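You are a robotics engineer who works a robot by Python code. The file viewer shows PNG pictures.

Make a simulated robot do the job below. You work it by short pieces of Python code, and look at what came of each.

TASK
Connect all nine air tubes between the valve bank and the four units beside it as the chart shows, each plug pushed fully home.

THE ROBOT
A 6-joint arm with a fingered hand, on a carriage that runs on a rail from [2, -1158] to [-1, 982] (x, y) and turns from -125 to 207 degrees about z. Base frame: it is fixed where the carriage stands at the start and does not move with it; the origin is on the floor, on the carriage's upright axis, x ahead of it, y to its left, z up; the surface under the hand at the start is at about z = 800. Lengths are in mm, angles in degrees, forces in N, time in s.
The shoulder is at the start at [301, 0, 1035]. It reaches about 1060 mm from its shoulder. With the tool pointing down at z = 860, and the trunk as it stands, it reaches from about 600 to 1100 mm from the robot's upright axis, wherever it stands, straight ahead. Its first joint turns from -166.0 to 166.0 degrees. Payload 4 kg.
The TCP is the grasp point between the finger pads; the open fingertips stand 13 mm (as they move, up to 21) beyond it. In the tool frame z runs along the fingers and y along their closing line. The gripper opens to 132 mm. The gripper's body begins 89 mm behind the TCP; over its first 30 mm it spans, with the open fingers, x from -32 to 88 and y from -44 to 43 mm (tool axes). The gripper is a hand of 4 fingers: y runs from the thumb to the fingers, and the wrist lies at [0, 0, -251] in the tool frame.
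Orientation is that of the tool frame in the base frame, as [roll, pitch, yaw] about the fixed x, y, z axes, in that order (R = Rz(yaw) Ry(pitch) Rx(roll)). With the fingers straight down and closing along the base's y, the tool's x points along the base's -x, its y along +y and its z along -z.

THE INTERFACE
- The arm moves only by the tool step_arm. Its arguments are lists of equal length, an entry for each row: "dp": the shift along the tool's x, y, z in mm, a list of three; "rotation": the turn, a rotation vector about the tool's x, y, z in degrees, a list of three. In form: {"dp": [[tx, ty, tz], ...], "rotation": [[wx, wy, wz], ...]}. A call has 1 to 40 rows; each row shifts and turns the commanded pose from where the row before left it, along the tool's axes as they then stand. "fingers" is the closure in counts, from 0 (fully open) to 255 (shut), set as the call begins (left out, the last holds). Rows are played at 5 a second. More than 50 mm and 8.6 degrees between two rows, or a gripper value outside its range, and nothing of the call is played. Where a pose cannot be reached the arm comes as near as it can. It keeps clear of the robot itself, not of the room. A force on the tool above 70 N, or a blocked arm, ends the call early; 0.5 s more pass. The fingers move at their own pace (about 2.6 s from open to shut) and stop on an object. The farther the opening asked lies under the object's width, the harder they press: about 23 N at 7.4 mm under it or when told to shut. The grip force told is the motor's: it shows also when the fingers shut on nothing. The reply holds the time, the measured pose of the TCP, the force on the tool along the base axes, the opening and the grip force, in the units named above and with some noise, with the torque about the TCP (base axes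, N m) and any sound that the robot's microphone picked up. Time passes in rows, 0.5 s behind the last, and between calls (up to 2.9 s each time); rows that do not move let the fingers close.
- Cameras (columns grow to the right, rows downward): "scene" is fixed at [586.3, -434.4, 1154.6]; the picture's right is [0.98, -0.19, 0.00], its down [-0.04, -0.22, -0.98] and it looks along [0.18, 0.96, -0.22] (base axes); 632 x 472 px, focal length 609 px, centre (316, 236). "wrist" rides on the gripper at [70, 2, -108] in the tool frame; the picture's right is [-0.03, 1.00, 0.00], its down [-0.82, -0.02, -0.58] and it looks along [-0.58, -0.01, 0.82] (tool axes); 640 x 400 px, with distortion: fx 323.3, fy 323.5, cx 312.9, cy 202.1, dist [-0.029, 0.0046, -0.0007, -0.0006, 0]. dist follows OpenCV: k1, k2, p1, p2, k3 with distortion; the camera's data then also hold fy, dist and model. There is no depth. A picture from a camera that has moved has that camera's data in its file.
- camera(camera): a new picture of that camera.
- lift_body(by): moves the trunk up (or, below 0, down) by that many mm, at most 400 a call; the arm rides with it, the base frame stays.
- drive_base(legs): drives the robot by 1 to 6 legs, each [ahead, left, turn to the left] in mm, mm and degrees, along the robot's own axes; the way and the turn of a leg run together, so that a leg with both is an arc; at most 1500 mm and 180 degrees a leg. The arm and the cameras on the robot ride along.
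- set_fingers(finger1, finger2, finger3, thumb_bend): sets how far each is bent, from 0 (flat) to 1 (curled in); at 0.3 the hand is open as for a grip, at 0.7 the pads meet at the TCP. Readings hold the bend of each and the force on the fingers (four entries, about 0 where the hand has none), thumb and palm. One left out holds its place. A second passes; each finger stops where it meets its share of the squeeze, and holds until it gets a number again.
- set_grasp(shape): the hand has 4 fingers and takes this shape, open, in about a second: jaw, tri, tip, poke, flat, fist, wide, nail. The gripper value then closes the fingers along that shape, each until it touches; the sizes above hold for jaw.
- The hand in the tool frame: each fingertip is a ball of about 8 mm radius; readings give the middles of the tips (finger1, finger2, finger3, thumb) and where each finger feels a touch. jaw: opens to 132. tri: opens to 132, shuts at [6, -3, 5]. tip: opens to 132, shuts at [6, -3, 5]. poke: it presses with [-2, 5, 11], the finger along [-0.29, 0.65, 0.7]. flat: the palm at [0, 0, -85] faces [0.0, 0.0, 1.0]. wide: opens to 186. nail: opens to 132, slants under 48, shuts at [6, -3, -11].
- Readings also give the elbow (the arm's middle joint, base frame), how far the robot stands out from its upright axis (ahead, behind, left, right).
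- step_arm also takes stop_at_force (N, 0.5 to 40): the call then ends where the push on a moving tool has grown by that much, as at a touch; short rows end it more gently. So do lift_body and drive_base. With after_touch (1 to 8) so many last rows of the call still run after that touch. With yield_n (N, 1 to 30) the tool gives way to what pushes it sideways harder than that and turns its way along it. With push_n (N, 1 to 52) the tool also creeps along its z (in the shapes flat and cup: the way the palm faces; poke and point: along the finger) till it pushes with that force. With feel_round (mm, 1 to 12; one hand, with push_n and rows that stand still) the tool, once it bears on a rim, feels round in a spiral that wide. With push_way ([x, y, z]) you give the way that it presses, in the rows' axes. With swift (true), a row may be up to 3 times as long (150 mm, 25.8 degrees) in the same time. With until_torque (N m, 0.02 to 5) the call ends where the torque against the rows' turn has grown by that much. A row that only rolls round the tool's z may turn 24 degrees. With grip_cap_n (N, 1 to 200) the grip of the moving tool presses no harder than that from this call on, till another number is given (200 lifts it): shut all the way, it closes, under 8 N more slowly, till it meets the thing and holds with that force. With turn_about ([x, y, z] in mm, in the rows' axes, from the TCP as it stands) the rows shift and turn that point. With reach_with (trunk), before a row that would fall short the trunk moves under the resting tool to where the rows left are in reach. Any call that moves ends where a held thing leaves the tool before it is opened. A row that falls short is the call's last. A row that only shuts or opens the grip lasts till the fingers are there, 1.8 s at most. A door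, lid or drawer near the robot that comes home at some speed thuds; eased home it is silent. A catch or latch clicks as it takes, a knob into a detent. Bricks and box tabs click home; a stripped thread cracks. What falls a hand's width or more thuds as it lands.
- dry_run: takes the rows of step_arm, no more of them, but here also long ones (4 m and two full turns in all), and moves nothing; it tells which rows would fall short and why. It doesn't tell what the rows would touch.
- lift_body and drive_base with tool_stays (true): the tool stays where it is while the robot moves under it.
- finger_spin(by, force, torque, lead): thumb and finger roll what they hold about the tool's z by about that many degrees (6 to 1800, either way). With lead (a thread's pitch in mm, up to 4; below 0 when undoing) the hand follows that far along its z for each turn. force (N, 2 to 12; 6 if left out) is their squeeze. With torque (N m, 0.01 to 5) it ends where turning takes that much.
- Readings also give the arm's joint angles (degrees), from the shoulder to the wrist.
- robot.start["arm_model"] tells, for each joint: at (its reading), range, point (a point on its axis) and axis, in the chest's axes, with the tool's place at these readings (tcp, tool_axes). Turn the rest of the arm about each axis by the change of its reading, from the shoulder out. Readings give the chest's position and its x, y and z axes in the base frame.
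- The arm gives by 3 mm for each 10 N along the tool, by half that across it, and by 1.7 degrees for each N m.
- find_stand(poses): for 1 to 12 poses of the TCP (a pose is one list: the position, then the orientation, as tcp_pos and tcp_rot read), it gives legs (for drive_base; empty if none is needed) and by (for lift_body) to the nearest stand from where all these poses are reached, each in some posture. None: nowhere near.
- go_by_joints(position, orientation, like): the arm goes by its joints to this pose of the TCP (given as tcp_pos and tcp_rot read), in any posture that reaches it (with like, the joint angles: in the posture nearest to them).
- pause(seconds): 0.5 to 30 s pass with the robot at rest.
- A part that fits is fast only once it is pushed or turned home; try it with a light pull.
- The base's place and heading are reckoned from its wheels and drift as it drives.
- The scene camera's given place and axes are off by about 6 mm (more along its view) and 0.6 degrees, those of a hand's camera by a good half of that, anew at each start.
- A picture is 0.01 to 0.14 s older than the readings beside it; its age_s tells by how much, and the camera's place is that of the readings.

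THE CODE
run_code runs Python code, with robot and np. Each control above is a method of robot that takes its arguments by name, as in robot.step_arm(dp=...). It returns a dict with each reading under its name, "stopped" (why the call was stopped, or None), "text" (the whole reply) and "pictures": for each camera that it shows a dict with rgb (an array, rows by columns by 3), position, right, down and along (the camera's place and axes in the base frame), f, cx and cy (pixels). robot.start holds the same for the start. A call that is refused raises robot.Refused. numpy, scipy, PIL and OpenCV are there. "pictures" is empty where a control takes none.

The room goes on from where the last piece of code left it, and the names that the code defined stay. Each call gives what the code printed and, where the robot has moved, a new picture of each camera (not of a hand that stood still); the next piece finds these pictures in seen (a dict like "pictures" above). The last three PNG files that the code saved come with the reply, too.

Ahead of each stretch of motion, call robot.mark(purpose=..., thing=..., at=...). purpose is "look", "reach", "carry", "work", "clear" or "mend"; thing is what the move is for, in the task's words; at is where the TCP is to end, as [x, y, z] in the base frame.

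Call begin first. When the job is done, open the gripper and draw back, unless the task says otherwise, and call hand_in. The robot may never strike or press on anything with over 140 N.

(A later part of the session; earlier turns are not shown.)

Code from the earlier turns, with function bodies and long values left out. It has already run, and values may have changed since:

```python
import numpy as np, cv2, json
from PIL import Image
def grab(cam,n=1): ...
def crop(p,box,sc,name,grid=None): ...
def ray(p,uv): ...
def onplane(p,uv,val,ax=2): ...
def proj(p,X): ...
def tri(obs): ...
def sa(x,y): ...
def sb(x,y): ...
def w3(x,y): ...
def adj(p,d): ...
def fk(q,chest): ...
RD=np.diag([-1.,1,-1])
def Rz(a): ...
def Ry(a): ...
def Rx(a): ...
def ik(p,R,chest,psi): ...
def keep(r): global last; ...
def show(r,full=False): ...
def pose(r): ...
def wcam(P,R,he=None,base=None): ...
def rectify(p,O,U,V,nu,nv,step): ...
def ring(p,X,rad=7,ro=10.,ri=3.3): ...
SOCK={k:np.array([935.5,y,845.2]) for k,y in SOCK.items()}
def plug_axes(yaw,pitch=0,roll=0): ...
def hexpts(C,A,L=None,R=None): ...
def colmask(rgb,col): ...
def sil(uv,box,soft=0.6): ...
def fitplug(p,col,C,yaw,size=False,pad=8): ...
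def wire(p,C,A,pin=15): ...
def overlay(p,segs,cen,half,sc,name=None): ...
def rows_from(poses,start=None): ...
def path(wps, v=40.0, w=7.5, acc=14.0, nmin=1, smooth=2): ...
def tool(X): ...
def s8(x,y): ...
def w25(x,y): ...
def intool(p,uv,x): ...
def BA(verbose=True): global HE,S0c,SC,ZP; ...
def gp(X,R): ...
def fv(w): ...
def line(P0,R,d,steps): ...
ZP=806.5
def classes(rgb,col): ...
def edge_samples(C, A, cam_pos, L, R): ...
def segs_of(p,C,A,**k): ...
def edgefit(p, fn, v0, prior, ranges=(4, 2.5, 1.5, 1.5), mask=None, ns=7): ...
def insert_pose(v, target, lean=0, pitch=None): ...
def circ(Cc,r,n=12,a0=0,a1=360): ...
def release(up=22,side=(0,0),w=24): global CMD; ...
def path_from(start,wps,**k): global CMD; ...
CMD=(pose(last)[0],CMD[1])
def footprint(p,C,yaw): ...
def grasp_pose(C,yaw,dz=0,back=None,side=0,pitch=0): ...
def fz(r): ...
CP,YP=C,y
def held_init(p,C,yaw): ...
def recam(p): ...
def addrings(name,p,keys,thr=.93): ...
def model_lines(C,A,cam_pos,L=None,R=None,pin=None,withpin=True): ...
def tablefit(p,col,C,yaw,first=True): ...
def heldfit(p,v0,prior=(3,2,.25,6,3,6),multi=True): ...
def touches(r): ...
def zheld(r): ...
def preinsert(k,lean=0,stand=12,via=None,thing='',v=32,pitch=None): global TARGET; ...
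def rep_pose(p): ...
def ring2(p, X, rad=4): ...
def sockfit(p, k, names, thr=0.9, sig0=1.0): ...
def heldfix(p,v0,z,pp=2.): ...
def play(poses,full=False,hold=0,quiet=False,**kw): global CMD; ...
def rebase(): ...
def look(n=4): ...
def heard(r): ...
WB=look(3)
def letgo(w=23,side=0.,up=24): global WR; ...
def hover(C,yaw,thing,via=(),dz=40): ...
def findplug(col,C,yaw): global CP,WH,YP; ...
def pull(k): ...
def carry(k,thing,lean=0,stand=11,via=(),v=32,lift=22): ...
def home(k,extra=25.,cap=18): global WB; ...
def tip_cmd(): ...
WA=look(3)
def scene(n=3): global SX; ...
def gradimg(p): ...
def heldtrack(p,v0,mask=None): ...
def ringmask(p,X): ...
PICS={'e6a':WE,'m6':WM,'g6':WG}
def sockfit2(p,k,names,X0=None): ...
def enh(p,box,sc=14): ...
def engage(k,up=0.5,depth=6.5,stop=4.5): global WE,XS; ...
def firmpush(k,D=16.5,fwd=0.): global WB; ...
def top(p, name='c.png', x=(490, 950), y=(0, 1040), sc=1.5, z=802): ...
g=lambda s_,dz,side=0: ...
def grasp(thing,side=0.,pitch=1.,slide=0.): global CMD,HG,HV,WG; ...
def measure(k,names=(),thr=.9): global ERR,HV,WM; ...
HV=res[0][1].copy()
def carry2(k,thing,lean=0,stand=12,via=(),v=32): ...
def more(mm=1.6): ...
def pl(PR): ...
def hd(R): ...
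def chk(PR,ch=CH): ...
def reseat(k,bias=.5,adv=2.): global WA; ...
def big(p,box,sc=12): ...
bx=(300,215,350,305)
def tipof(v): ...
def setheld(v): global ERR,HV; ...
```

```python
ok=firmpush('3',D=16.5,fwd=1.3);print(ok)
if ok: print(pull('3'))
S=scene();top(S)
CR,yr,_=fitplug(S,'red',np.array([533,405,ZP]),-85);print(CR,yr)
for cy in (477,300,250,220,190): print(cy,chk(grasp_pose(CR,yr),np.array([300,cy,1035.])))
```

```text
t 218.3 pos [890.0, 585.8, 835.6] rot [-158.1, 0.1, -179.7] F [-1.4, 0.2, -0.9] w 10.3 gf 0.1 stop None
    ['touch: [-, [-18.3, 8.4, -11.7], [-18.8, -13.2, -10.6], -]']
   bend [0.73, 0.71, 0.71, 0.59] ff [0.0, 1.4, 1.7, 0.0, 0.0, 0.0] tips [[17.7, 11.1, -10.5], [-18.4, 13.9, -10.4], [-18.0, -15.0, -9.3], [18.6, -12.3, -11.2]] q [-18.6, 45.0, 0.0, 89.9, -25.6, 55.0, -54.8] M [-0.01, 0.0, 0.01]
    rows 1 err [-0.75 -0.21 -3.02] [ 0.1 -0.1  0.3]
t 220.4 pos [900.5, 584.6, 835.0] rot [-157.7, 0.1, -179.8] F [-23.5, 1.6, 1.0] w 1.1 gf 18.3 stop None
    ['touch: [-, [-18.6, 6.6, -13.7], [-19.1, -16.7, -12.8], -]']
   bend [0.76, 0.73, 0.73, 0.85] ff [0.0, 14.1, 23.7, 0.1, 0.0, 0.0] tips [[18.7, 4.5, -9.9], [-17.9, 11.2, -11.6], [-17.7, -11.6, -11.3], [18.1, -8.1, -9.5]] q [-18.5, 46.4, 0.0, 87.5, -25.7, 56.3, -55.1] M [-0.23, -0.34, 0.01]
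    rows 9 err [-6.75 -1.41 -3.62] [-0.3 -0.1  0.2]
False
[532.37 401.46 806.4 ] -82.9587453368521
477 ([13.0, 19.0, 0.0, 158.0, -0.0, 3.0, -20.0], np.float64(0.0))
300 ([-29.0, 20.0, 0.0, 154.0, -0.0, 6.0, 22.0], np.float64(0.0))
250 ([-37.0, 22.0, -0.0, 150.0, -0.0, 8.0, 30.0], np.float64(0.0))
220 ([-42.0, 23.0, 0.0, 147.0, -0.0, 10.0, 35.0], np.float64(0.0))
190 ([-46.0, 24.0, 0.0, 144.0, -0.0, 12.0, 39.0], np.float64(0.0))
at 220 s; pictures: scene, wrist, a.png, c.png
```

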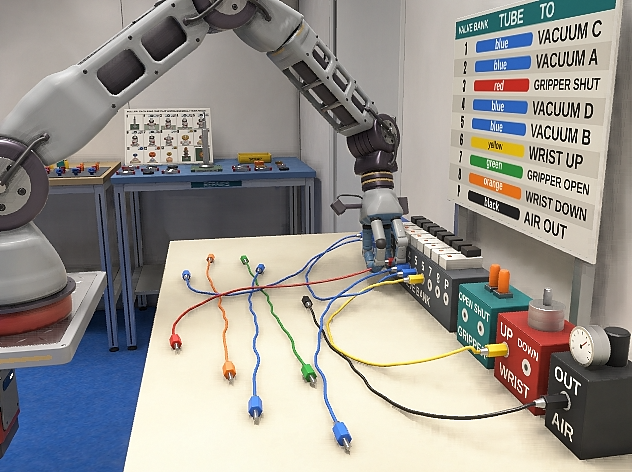

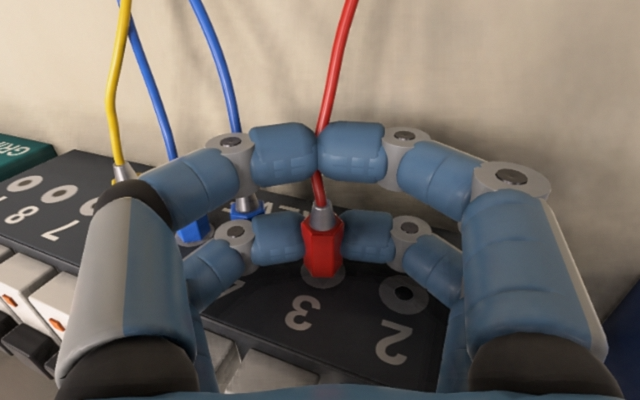

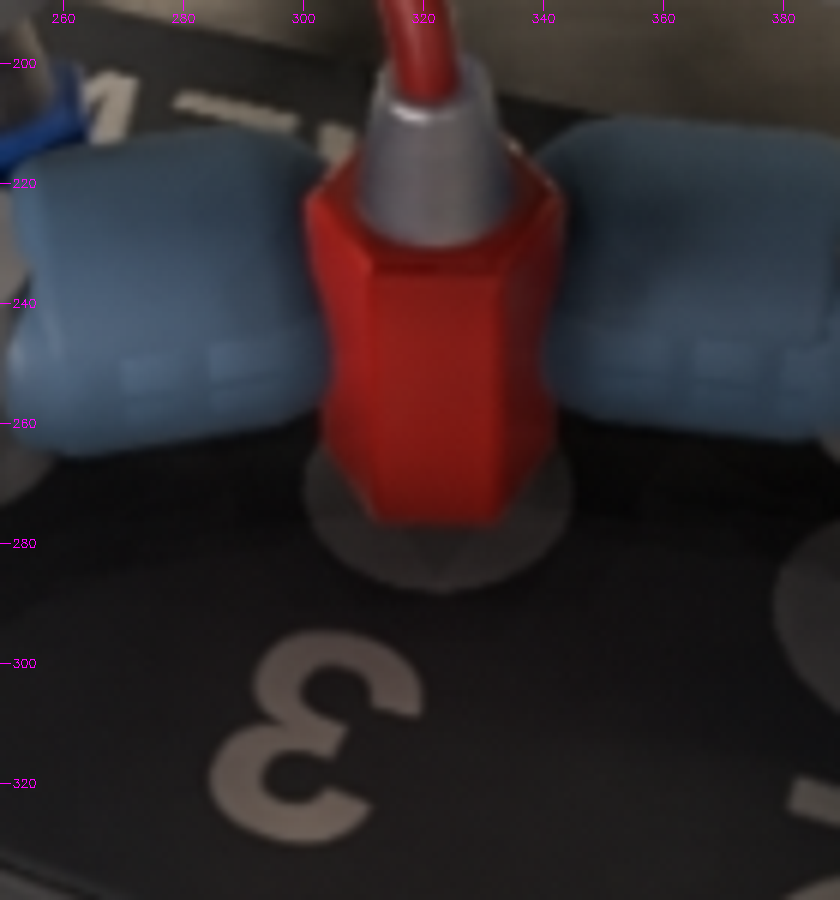

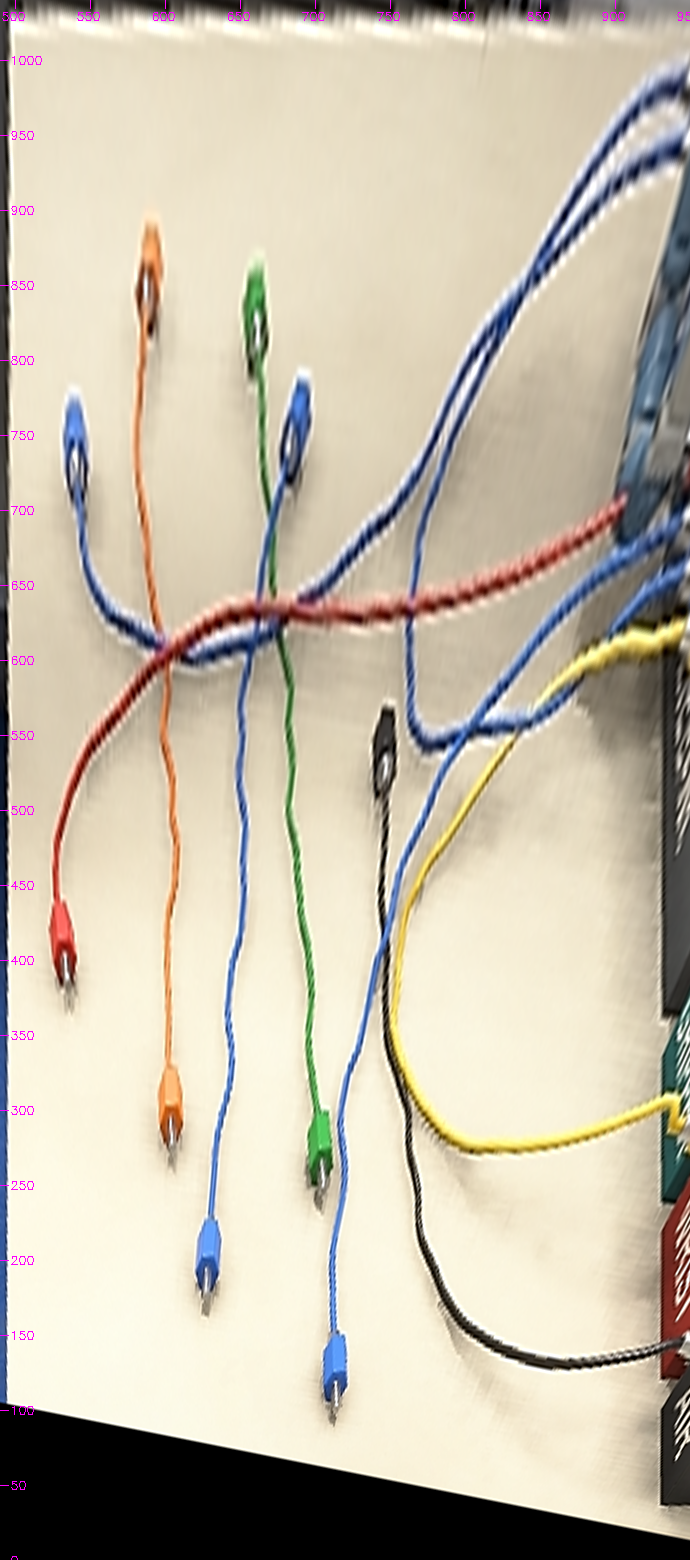

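```python
def regrip(k,back,up=2.,dlean=0.,side=0.):
    global WA
    P0,Rc=CMD;Q=Rc@RD.T
    G=P0+Rc@np.array([-18.1,0,-10.5])
    Rn=Rx(dlean)@Rc;Gn=G+Q[:,2]*up+Q[:,1]*side+[-back,0,0]
    Pn=Gn-Rn@np.array([-18.1,0,-10.5])
    robot.mark(purpose='mend',thing='new grip on the plug in socket '+k,at=Pn.round().tolist())
    f=-last['force'][0]
    play([(P0-[min(back,f/2.6),0,0],Rc)])
    play([(P0-[back,0,0],Rc),(Pn,Rn)],fingers=fv(19.5))
    WA=look(3);crop(WA,(250,190,390,340),6,'b.png',20)
regrip('3',11,up=1.8,dlean=-3)
```

```text
t 221.6 pos [899.2, 585.1, 835.9] rot [-157.8, -0.2, -179.6] F [-0.9, -0.6, 0.6] w 0.7 gf 18.2 stop None
    ['touch: [-, [-18.7, 7.0, -13.5], [-19.4, -12.7, -12.9], -]']
    rows 1 err [ 0.99 -0.91 -2.72] [-0.2  0.2  0.4]
t 223.3 pos [896.1, 586.6, 838.0] rot [-155.3, 0.0, -179.6] F [0.6, -0.7, 0.3] w 21.1 gf 0.1 stop None
    rows 2 err [-0.15  0.42 -2.51] [0.3 0.  0.4]
at 223 s; pictures: scene, wrist, b.png
```

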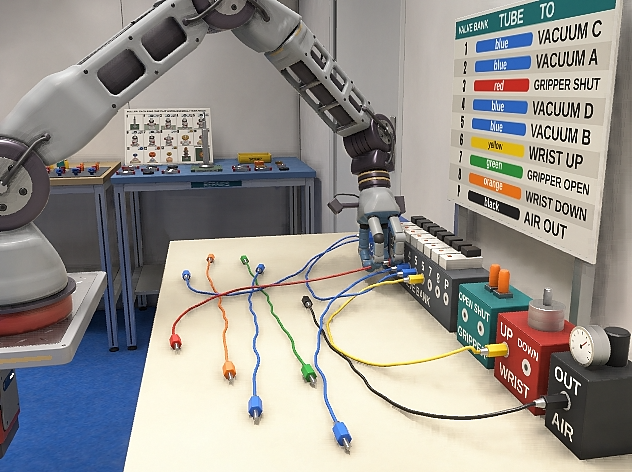

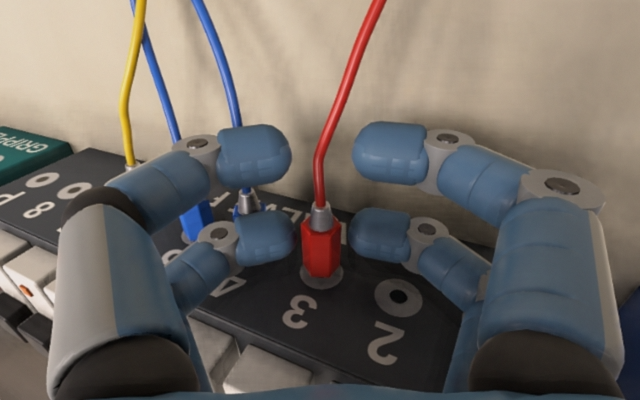

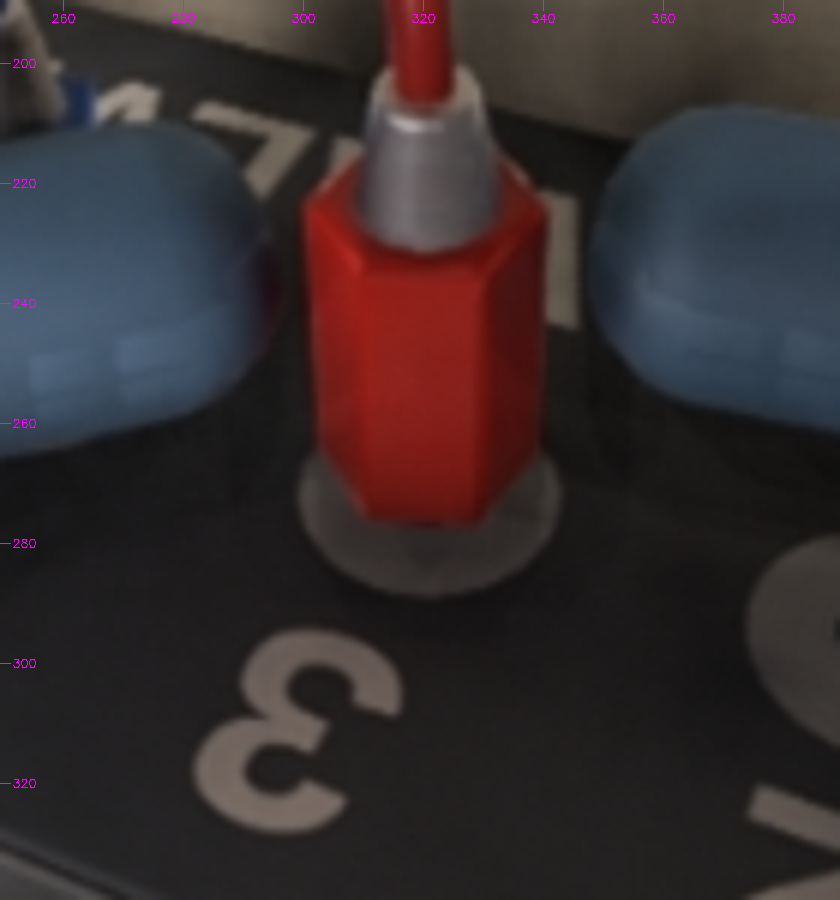

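```python
ok=firmpush('3',D=11.5,fwd=0);print(ok)
if ok: print(pull('3'))
```

```text
t 224.8 pos [896.1, 586.6, 838.0] rot [-155.4, -0.1, -179.7] F [0.4, 0.7, -0.6] w 3.2 gf 17.8 stop None
    ['mean force: [-0.04, 0.1, 0.08]', 'touch: [-, [-18.5, 8.0, -11.9], [-17.4, -8.0, -11.4], -]']
   bend [0.75, 0.72, 0.72, 0.61] ff [0.1, 4.7, 4.3, 0.1, 0.0, 0.1] tips [[16.9, 5.7, -9.4], [-17.3, 12.1, -11.6], [-18.3, -14.5, -10.7], [18.4, -8.9, -10.2]] q [-19.5, 46.3, 0.0, 87.8, -27.6, 57.8, -53.3] M [-0.04, 0.02, 0.0]
    rows 1 err [-0.15  0.42 -2.51] [0.4 0.1 0.3]
t 226.2 pos [901.4, 586.6, 835.4] rot [-155.3, -0.2, -179.6] F [-16.3, 1.5, -0.9] w 1.6 gf 18.2 stop None
    ['touch: [-, [-17.8, 6.0, -15.1], [-18.3, -8.1, -11.3], -]', 'heard: snap']
   bend [0.75, 0.74, 0.72, 0.61] ff [0.1, 15.4, 13.9, 0.0, 0.1, 0.0] tips [[17.8, 4.1, -10.3], [-17.9, 10.6, -13.9], [-18.2, -12.5, -10.7], [17.9, -8.1, -9.4]] q [-19.3, 47.2, 0.0, 86.2, -27.5, 58.5, -53.8] M [-0.03, -0.16, 0.1]
    rows 6 err [-6.35  0.42 -5.11] [0.3 0.2 0.4]
True
t 227.1 pos [899.5, 585.5, 836.6] rot [-155.4, -0.1, -179.6] F [4.7, 0.1, 0.7] w 1.6 gf 18.3 stop None
    ['mean force: [4.93, 1.59, 0.19]', 'touch: [-, [-18.9, 5.6, -12.9], [-17.9, -7.7, -12.0], -]']
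    rows 4 err [ 1.09 -0.68 -3.91] [0.4 0.1 0.4]
4.7
at 227 s; pictures: scene, wrist, a.png
```

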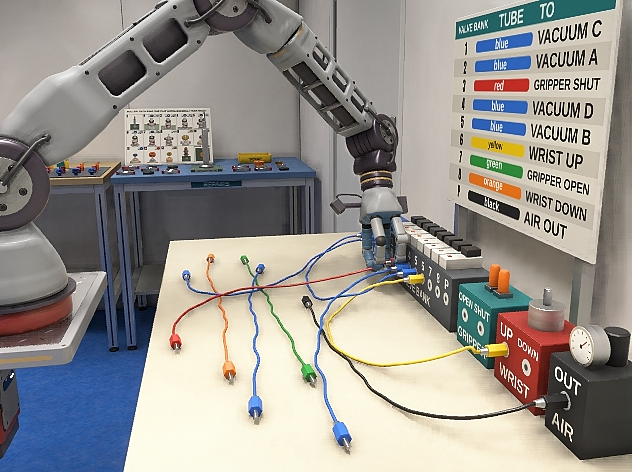

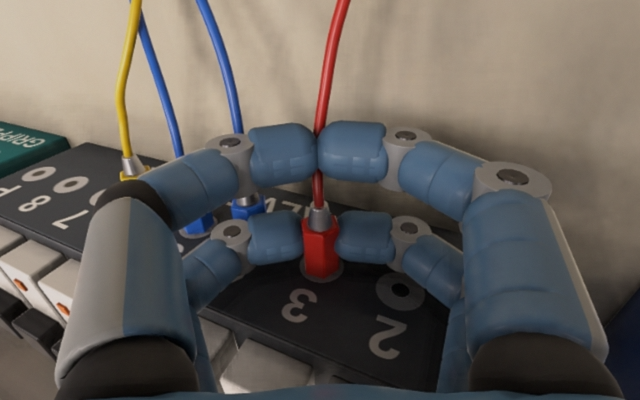

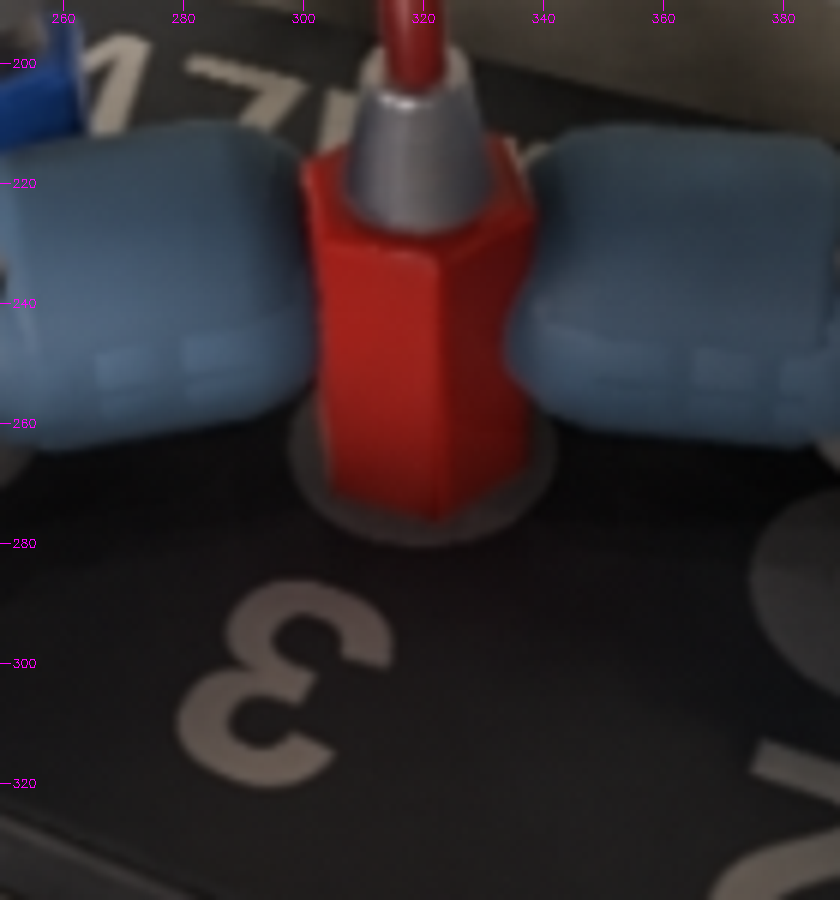

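```python
def sock_in_hand(p,k,nb):
    P,R=p['PR'];Q=R@RD.T
    X0=SOCK[k].copy()
    if nb:
        X1,ob,d=sockfit(p,nb[0],nb[1:],.85,sig0=2.)
        X0=SOCK[k]+d
    X,q,d2,sg=sockfit2(p,k,nb[:1],X0)
    return Q.T@(X-P),Q.T@(X0-P),q,sg
ims=[]
for key,k,nb in (('a6','6',['7']),('aOUT','OUT',[]),('a4','4',['3']),('aC','C',['D']),('a3','3',['2']),('e4','4',['3']),('eC','C',['D']),('e3','3',['2'])):
    try:
        a,b,q,sg=sock_in_hand(PICS[key],k,nb);print(key,a,b,round(q));ims.append(overlay(PICS[key],sg,(320,280),100,2))
    except Exception as e: print(key,e)
a,b,q,sg=sock_in_hand(WA,'3',['2']);print('regrip',a,b,q)
Image.fromarray(np.hstack(ims[1:5])).save('a.png')
```

```text
a6 [46.3   0.2  10.99] [46.87 -0.05 10.5 ] 88
aOUT [46.22 -1.3  10.98] [45.04 -1.29 10.59] 37
a4 [46.62 -0.29 10.81] [46.35 -0.17 10.68] 88
aC [44.03  0.74 10.42] [44.11  0.65 10.28] 88
a3 [44.61  0.02 11.49] [45.68  0.37 10.65] 88
e4 [44.88  0.48  9.5 ] [45.31  0.69  9.11] 88
eC [43.74  0.87  9.24] [43.89  0.74  9.15] 88
e3 [45.7   0.33  9.8 ] [46.79  0.72  8.87] 88
regrip [38.12 -0.51  9.84] [39.03 -0.15  9.05] 85.73214099741125
at 227 s; pictures: a.png
```

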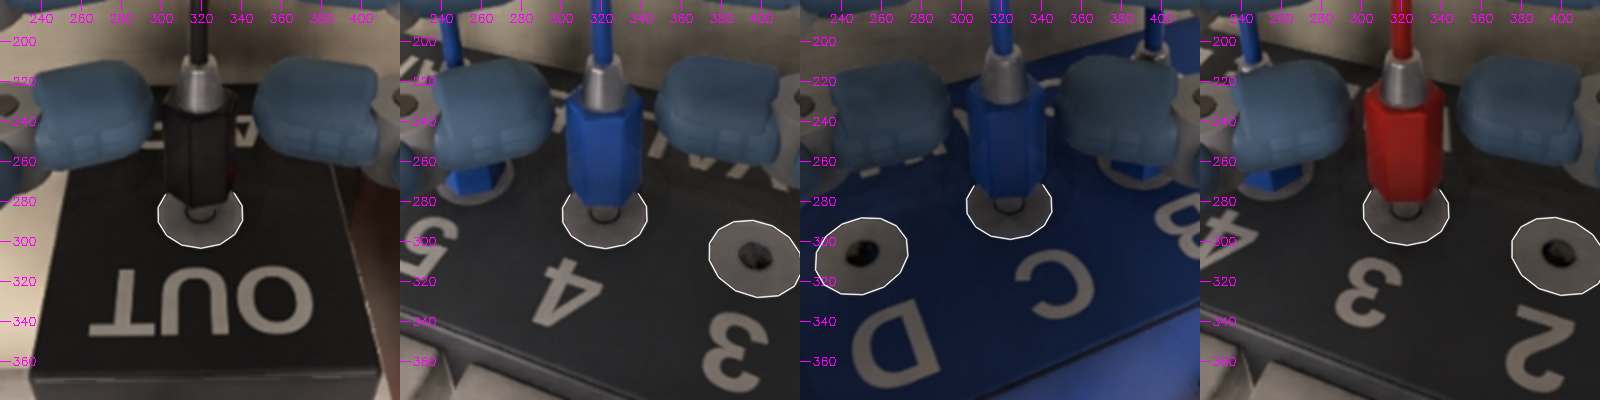

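```python
def reseat(k,nb=(),bias=.5,adv=1.5,dlean=0.):
    global WA,FIX
    P0,Rc=CMD;Q=Rc@RD.T;up=Q[:,2];t=tip_cmd()-bias*up
    Gx=P0[0]+min(0,last['force'][0])/2.4+HV[0]-6+adv
    lean=np.degrees(np.arctan2(-up[1],up[2]));Rn=Rx(lean+dlean)@RD
    G=np.array([Gx,t[1],t[2]])+.3*up
    robot.mark(purpose='work',thing='firm grip on the plug in socket '+k,at=gp(G,Rn)[0].round().tolist())
    r=play([(P0+[-1,0,0],Rc),gp(G,Rn)],fingers=fv(19.5))
    WA=look(4);PICS['a'+k]=WA
    a,b,q,sg=sock_in_hand(WA,k,list(nb));print('socket in hand',a,b,round(q))
    FIX=a-np.array([44.,.1,10.1]);print('fix',FIX)
    Image.fromarray(overlay(WA,sg,(320,262),75,6)).save('b.png')
def firmpush(k,D=16.5,fix=None):
    global WB
    P0,Rc=CMD;f=np.array(FIX if fix is None else fix,float);f=np.where(np.abs(f)<.35,0,f);P0=P0+(Rc@RD.T)@f
    robot.mark(purpose='work',thing='push the plug home in socket '+k,at=(P0+[10,0,0]).round().tolist())
    r=play([(P0,Rc)],True,fingers=255,grip_cap_n=18)
    n=int(np.ceil(D/2.3))
    r=play(line(P0,Rc,[1,0,0],[D/n]*n),True,stop_at_force=26,hold=1)
    WB=look(3);PICS['h'+k]=WB;crop(WB,(250,190,390,340),6,'a.png',20)
    return bool(heard(r))
def drive(dy):
    global CMD
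    b0=np.array(last['robot x, y, heading']);P0,Rc=CMD
    r=keep(robot.drive_base(legs=[[0,dy,0]]));b1=np.array(r['robot x, y, heading'])
    Z=Rz(b1[2]-b0[2]);P=np.r_[b1[:2],0]+Z@(P0-np.r_[b0[:2],0])
    Pm=pose(r)[0];CMD=(.6*P+.4*Pm,Z@Rc);show(r,True);print(b0,b1,Pm-P)
im=letgo();Image.fromarray(np.array(im)).save('a.png')
hov=grasp_pose(CR,yr,dz=40)
robot.mark(purpose='reach',thing='red tube plug for GRIPPER SHUT',at=hov[0].round().tolist())
play(path([(np.array([850,615,892.]),Rx(-17)@Rz(-8)@RD),(np.array([740,635,895.]),Rz(-45)@RD)]))
drive(-295)
```

```text
t 228.6 pos [891.5, 596.3, 860.3] rot [-155.4, 0.0, -179.5] F [-0.3, -0.4, 0.2] w 24.3 gf 0.0 stop None
    rows 4 err [ 0.09 -0.02 -1.96] [0.4 0.  0.5]
t 230.9 pos [740.2, 632.9, 893.5] rot [179.9, 0.1, 135.4] F [0.0, 1.0, 0.7] w 24.3 gf 0.0 stop None
    rows 10 err [ 0.2 -2.1 -1.5] [ 0.   -0.14  0.4 ]
t 233.0 pos [740.2, 338.7, 892.1] rot [-180.0, -0.1, 135.5] F [-0.4, 0.9, -0.2] w 24.3 gf 0.0 stop None
   bend [0.68, 0.68, 0.68, 0.53] ff [0.1, 0.0, 0.0, 0.0, 0.0, 0.1] tips [[18.6, 19.5, -11.3], [-17.7, 20.1, -11.1], [-18.2, -20.4, -10.6], [17.5, -20.4, -11.1]] q [-19.2, 22.5, 0.0, 118.6, 0.1, 38.9, -26.0] M [0.0, 0.01, 0.0]
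[ -1.6 477.5   0.1] [ -0.9 182.2   0.3] [ 0.   -3.06 -2.52]
at 233 s; pictures: scene, wrist, a.png
```

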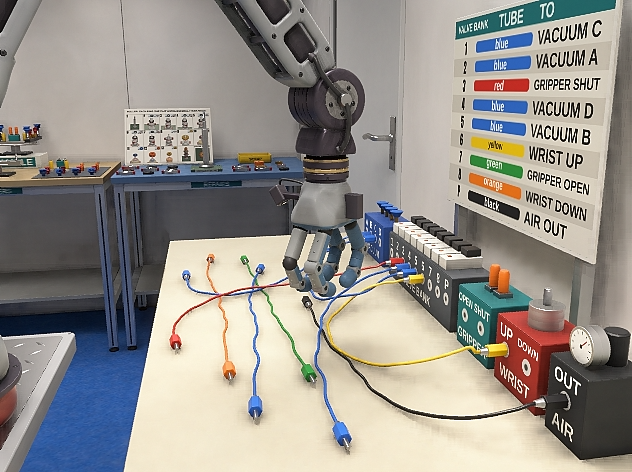

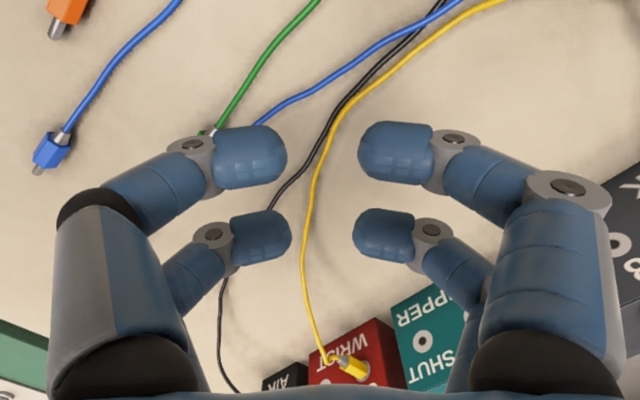

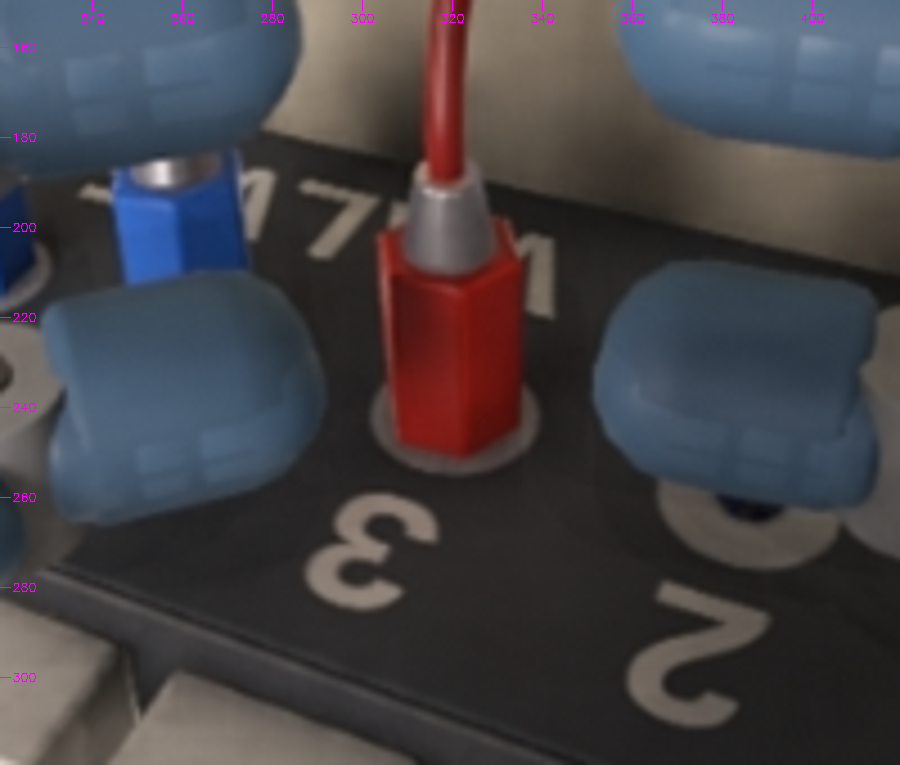

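```python
hover(CR,yr,'red tube plug for GRIPPER SHUT',via=[(np.array([570,410,868.]),Rz(-76)@RD)])
Image.fromarray(findplug('red',CR,yr)).save('b.png');print(CP,YP);print(last['joint angles'])
```

```text
t 235.6 pos [531.4, 421.1, 836.9] rot [179.8, -0.2, 97.3] F [0.1, 0.2, -0.3] w 24.3 gf 0.1 stop None
    rows 9 err [ 2.07 -3.76 -0.1 ] [ 0.22 -0.17  0.26]
plug [532.51 401.18 806.4 ] -83.7 q 77
[532.51 401.18 806.4 ] -83.725994523875
[-46.0, 17.4, 0.0, 142.7, 0.0, 19.6, 38.9]
at 236 s; pictures: scene, wrist, b.png
```

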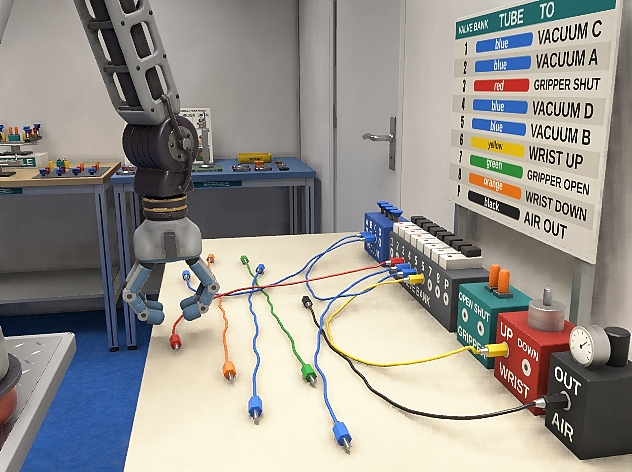

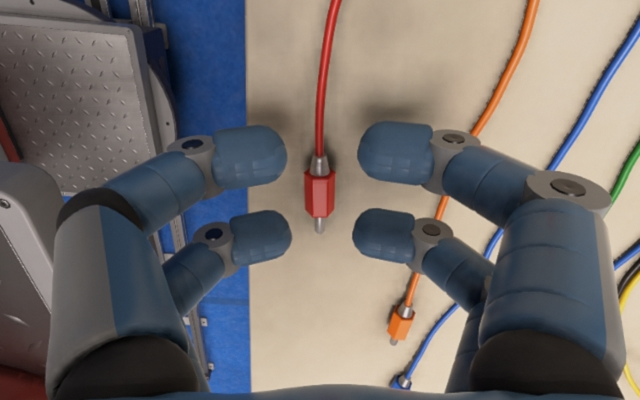

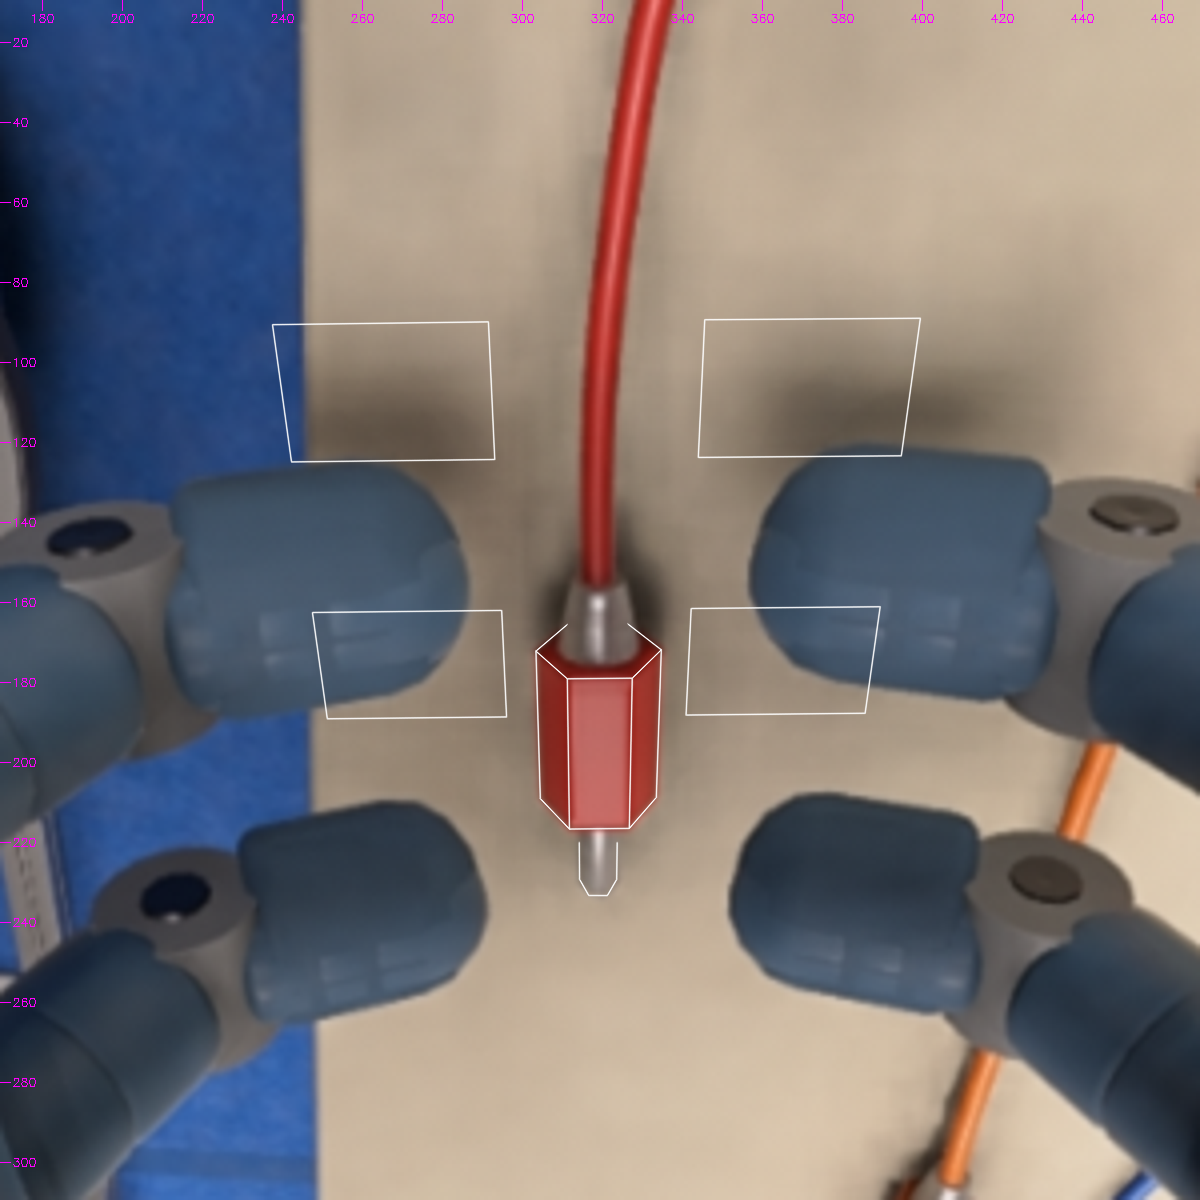

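```python
print(grasp('red tube plug for GRIPPER SHUT',pitch=1.))
```

```text
t 237.5 pos [528.4, 423.0, 796.4] rot [-179.9, -1.1, 96.2] F [0.9, 0.1, 2.5] w 24.2 gf 0.0 stop None
    ['mean force: [0.22, -0.43, 1.79]', 'touch: [-, [-21.4, 16.7, -3.5], [-21.9, -16.3, -2.6], -]']
    rows 8 err [-1.37 -1.8  -0.22] [ 0.09  0.11 -0.07]
t 240.1 pos [528.5, 423.2, 795.9] rot [180.0, -1.1, 96.1] F [-0.3, 0.2, 2.4] w 5.5 gf 5.4 stop None
    ['mean force: [0.74, 0.09, 2.44]', 'touch: [[17.9, 5.7, -3.5], [-19.1, 9.3, -9.3], [-18.1, -9.5, -9.6], -]']
   bend [0.75, 0.72, 0.72, 0.6] ff [1.8, 4.6, 4.5, 0.1, 0.0, 0.0] tips [[18.4, 5.4, -11.1], [-17.8, 13.8, -11.3], [-17.5, -14.1, -12.2], [17.5, -9.5, -11.2]] q [-45.6, 23.9, 0.0, 143.5, 4.8, 11.8, 34.9] M [0.03, -0.03, -0.03]
    rows 6 err [-1.27 -1.6  -0.72] [ 0.1   0.01 -0.17]
held [23.36 -0.19 10.13  1.42  1.47 -4.4 ] 79 touch 9.45 -0.09999999999999964
True
at 240 s; pictures: scene, wrist, b.png
```

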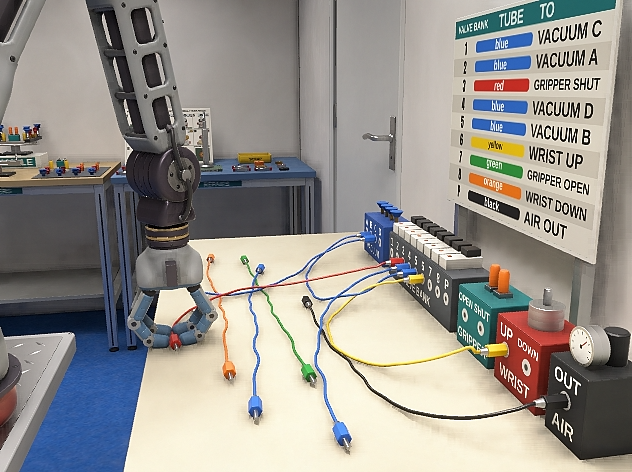

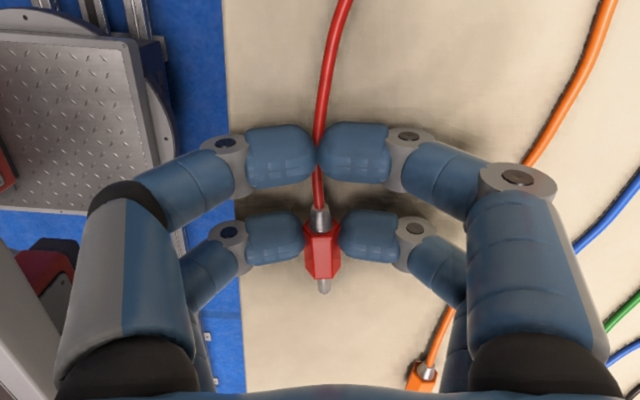

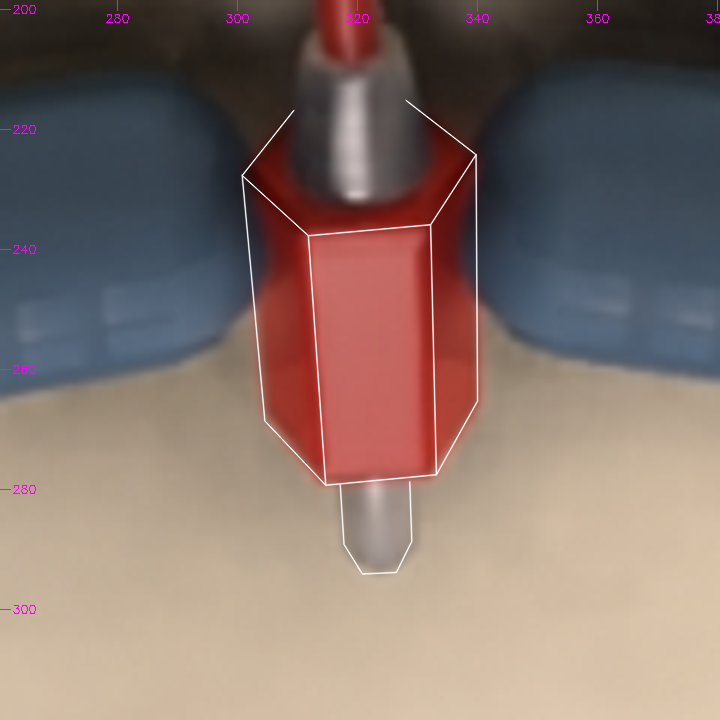

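```python
r=carry('SHUT','red tube plug to GRIPPER SHUT',lean=-6,stand=14,v=34,via=lambda Pt,Rt:[(np.array([590,385,890.]),Rz(-66)@RD),(np.array([730,300,900.]),Rx(-3)@Rz(-28)@RD),(Pt+[-45,2,22],Rz(-4)@Rt)])
measure('SHUT',['OPEN'])
Image.fromarray(np.hstack([big(WG,bx),big(WM,bx)])).save('b.png')
```

```text
t 244.2 pos [867.6, 266.1, 833.8] rot [-174.1, -1.4, 178.7] F [0.0, 0.2, 0.1] w 5.3 gf 5.0 stop None
    ['touch: [-, [-19.4, 7.6, -10.6], [-18.1, -8.4, -9.8], -]']
    rows 17 err [ 0.2  -0.83 -2.9 ] [0.14 0.08 0.27]
held [23.36 -0.17  9.53  2.08  1.47 -3.49] q 74 touch z 10.2 | tip [919.01 267.38 844.34] axis yaw/pitch [ 0.9 -0.1] | socket [933.8  267.62 847.25] [('SHUT', 0.97), ('OPEN', 0.96)] d [0.76 0.47 0.96] [ 0.09 -0.02  0.04 -0.03  9.76]
to go [14.79  0.24  2.91]
at 244 s; pictures: scene, wrist, a.png, b.png
```

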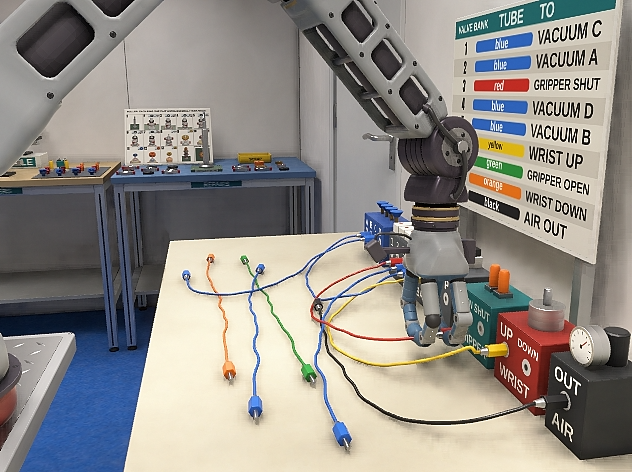

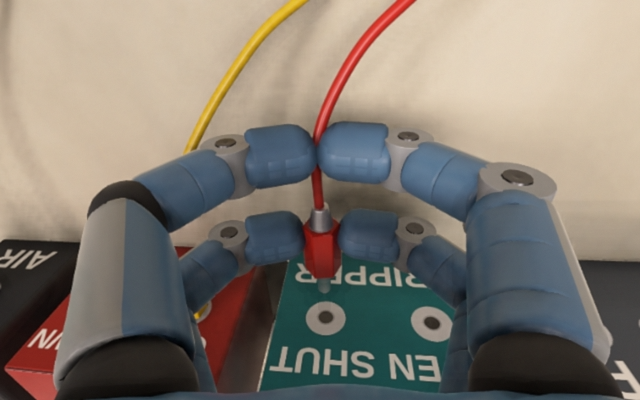

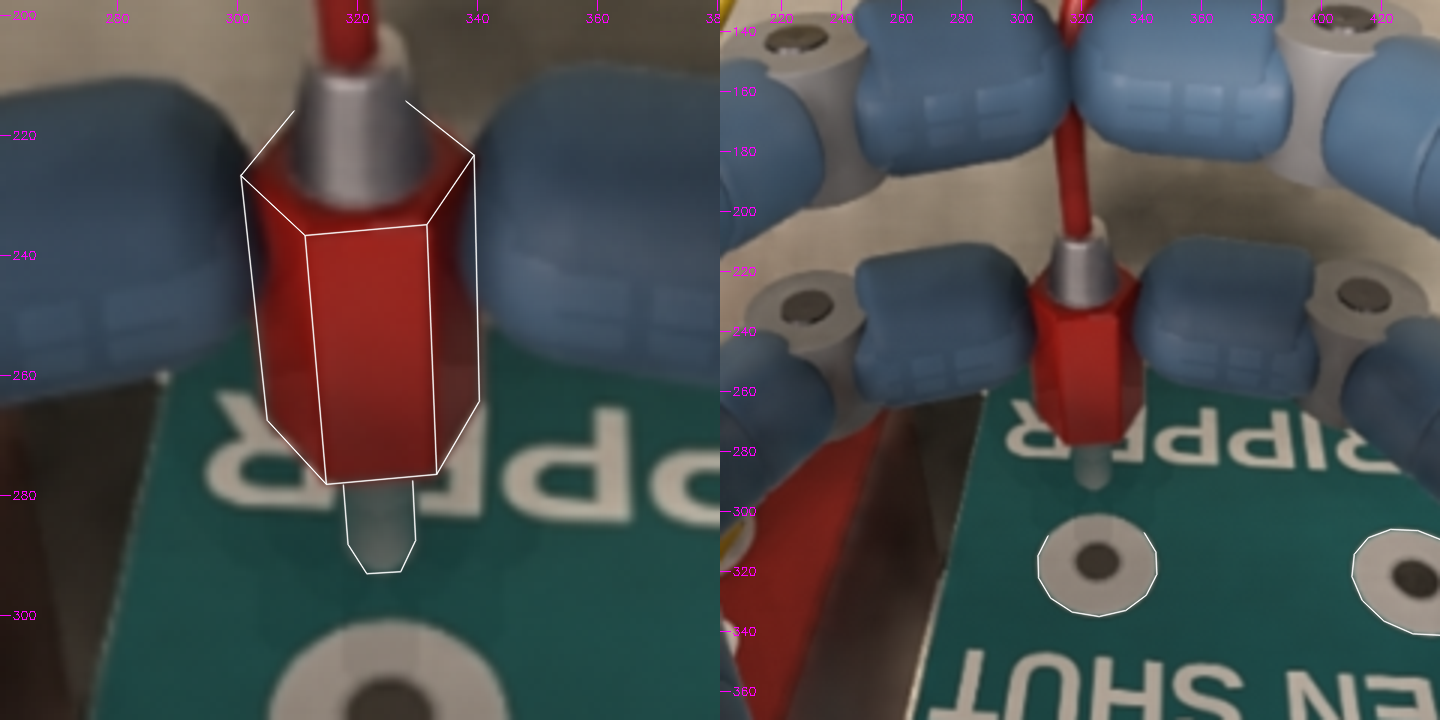

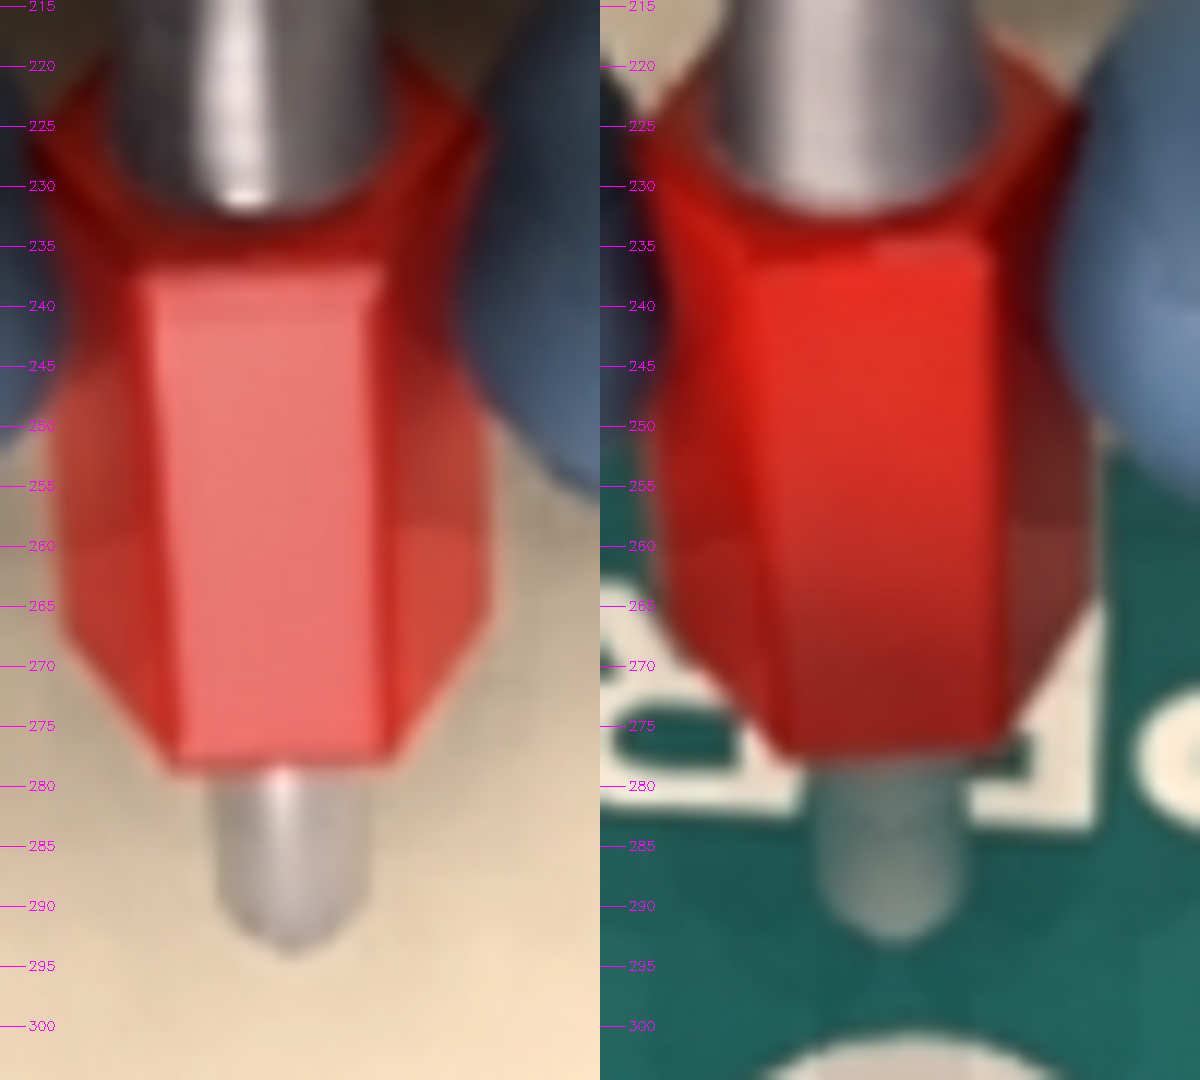

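```python
d=engage('SHUT',up=.4,depth=7.5,stop=5.2)
```

```text
t 246.8 pos [889.6, 266.8, 836.6] rot [-174.1, -1.2, 178.8] F [-3.2, -0.6, 0.3] w 5.2 gf 4.9 stop None
    ['touch: [-, [-18.6, 9.0, -10.6], [-18.0, -7.4, -11.6], -]']
   bend [0.75, 0.72, 0.72, 0.6] ff [0.0, 3.5, 3.9, 0.1, 0.1, 0.1] tips [[18.4, 5.4, -11.1], [-17.8, 13.8, -11.3], [-17.5, -14.1, -12.2], [17.5, -9.5, -11.2]] q [-10.4, 41.5, 0.0, 93.6, -7.5, 47.6, -73.0] M [-0.04, -0.04, -0.04]
    rows 12 err [-0.14 -0.2  -2.69] [ 0.13 -0.11  0.37]
depth 6.2
at 247 s; pictures: scene, wrist, a.png
```

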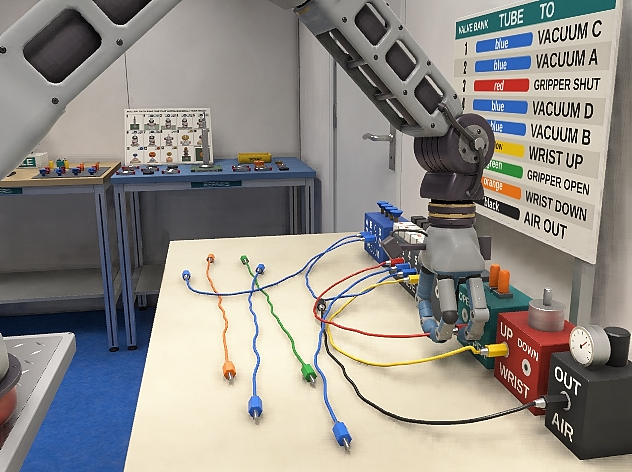

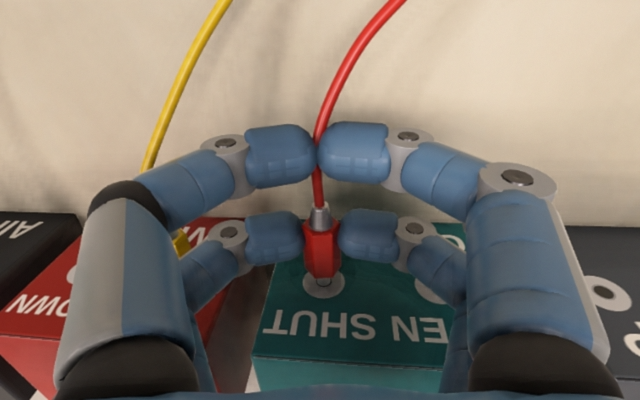

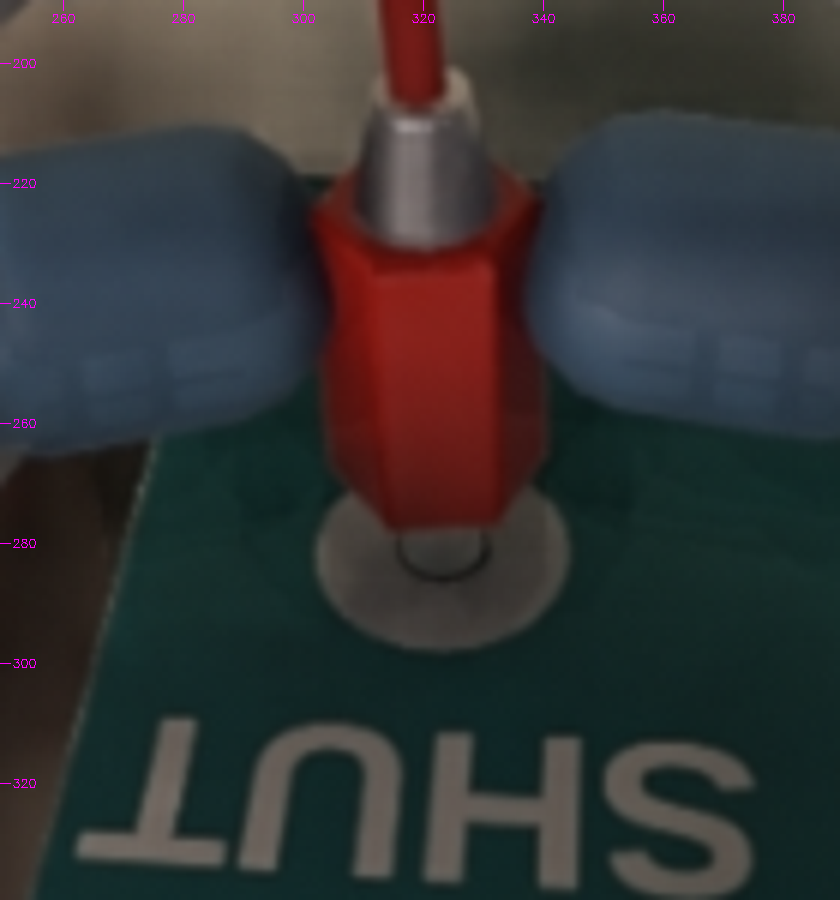

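```python
reseat('SHUT',nb=[])
```

```text
t 249.0 pos [890.8, 265.5, 835.9] rot [-173.8, -0.3, -179.8] F [-0.3, 0.5, -0.2] w 20.6 gf 0.0 stop None
    rows 2 err [ 1.62 -0.73 -1.48] [-0.2  0.3  0.2]
socket in hand [43.89  0.71 10.53] [43.38  0.04  9.61] 37
fix [-0.11  0.61  0.43]
at 249 s; pictures: scene, wrist, b.png
```

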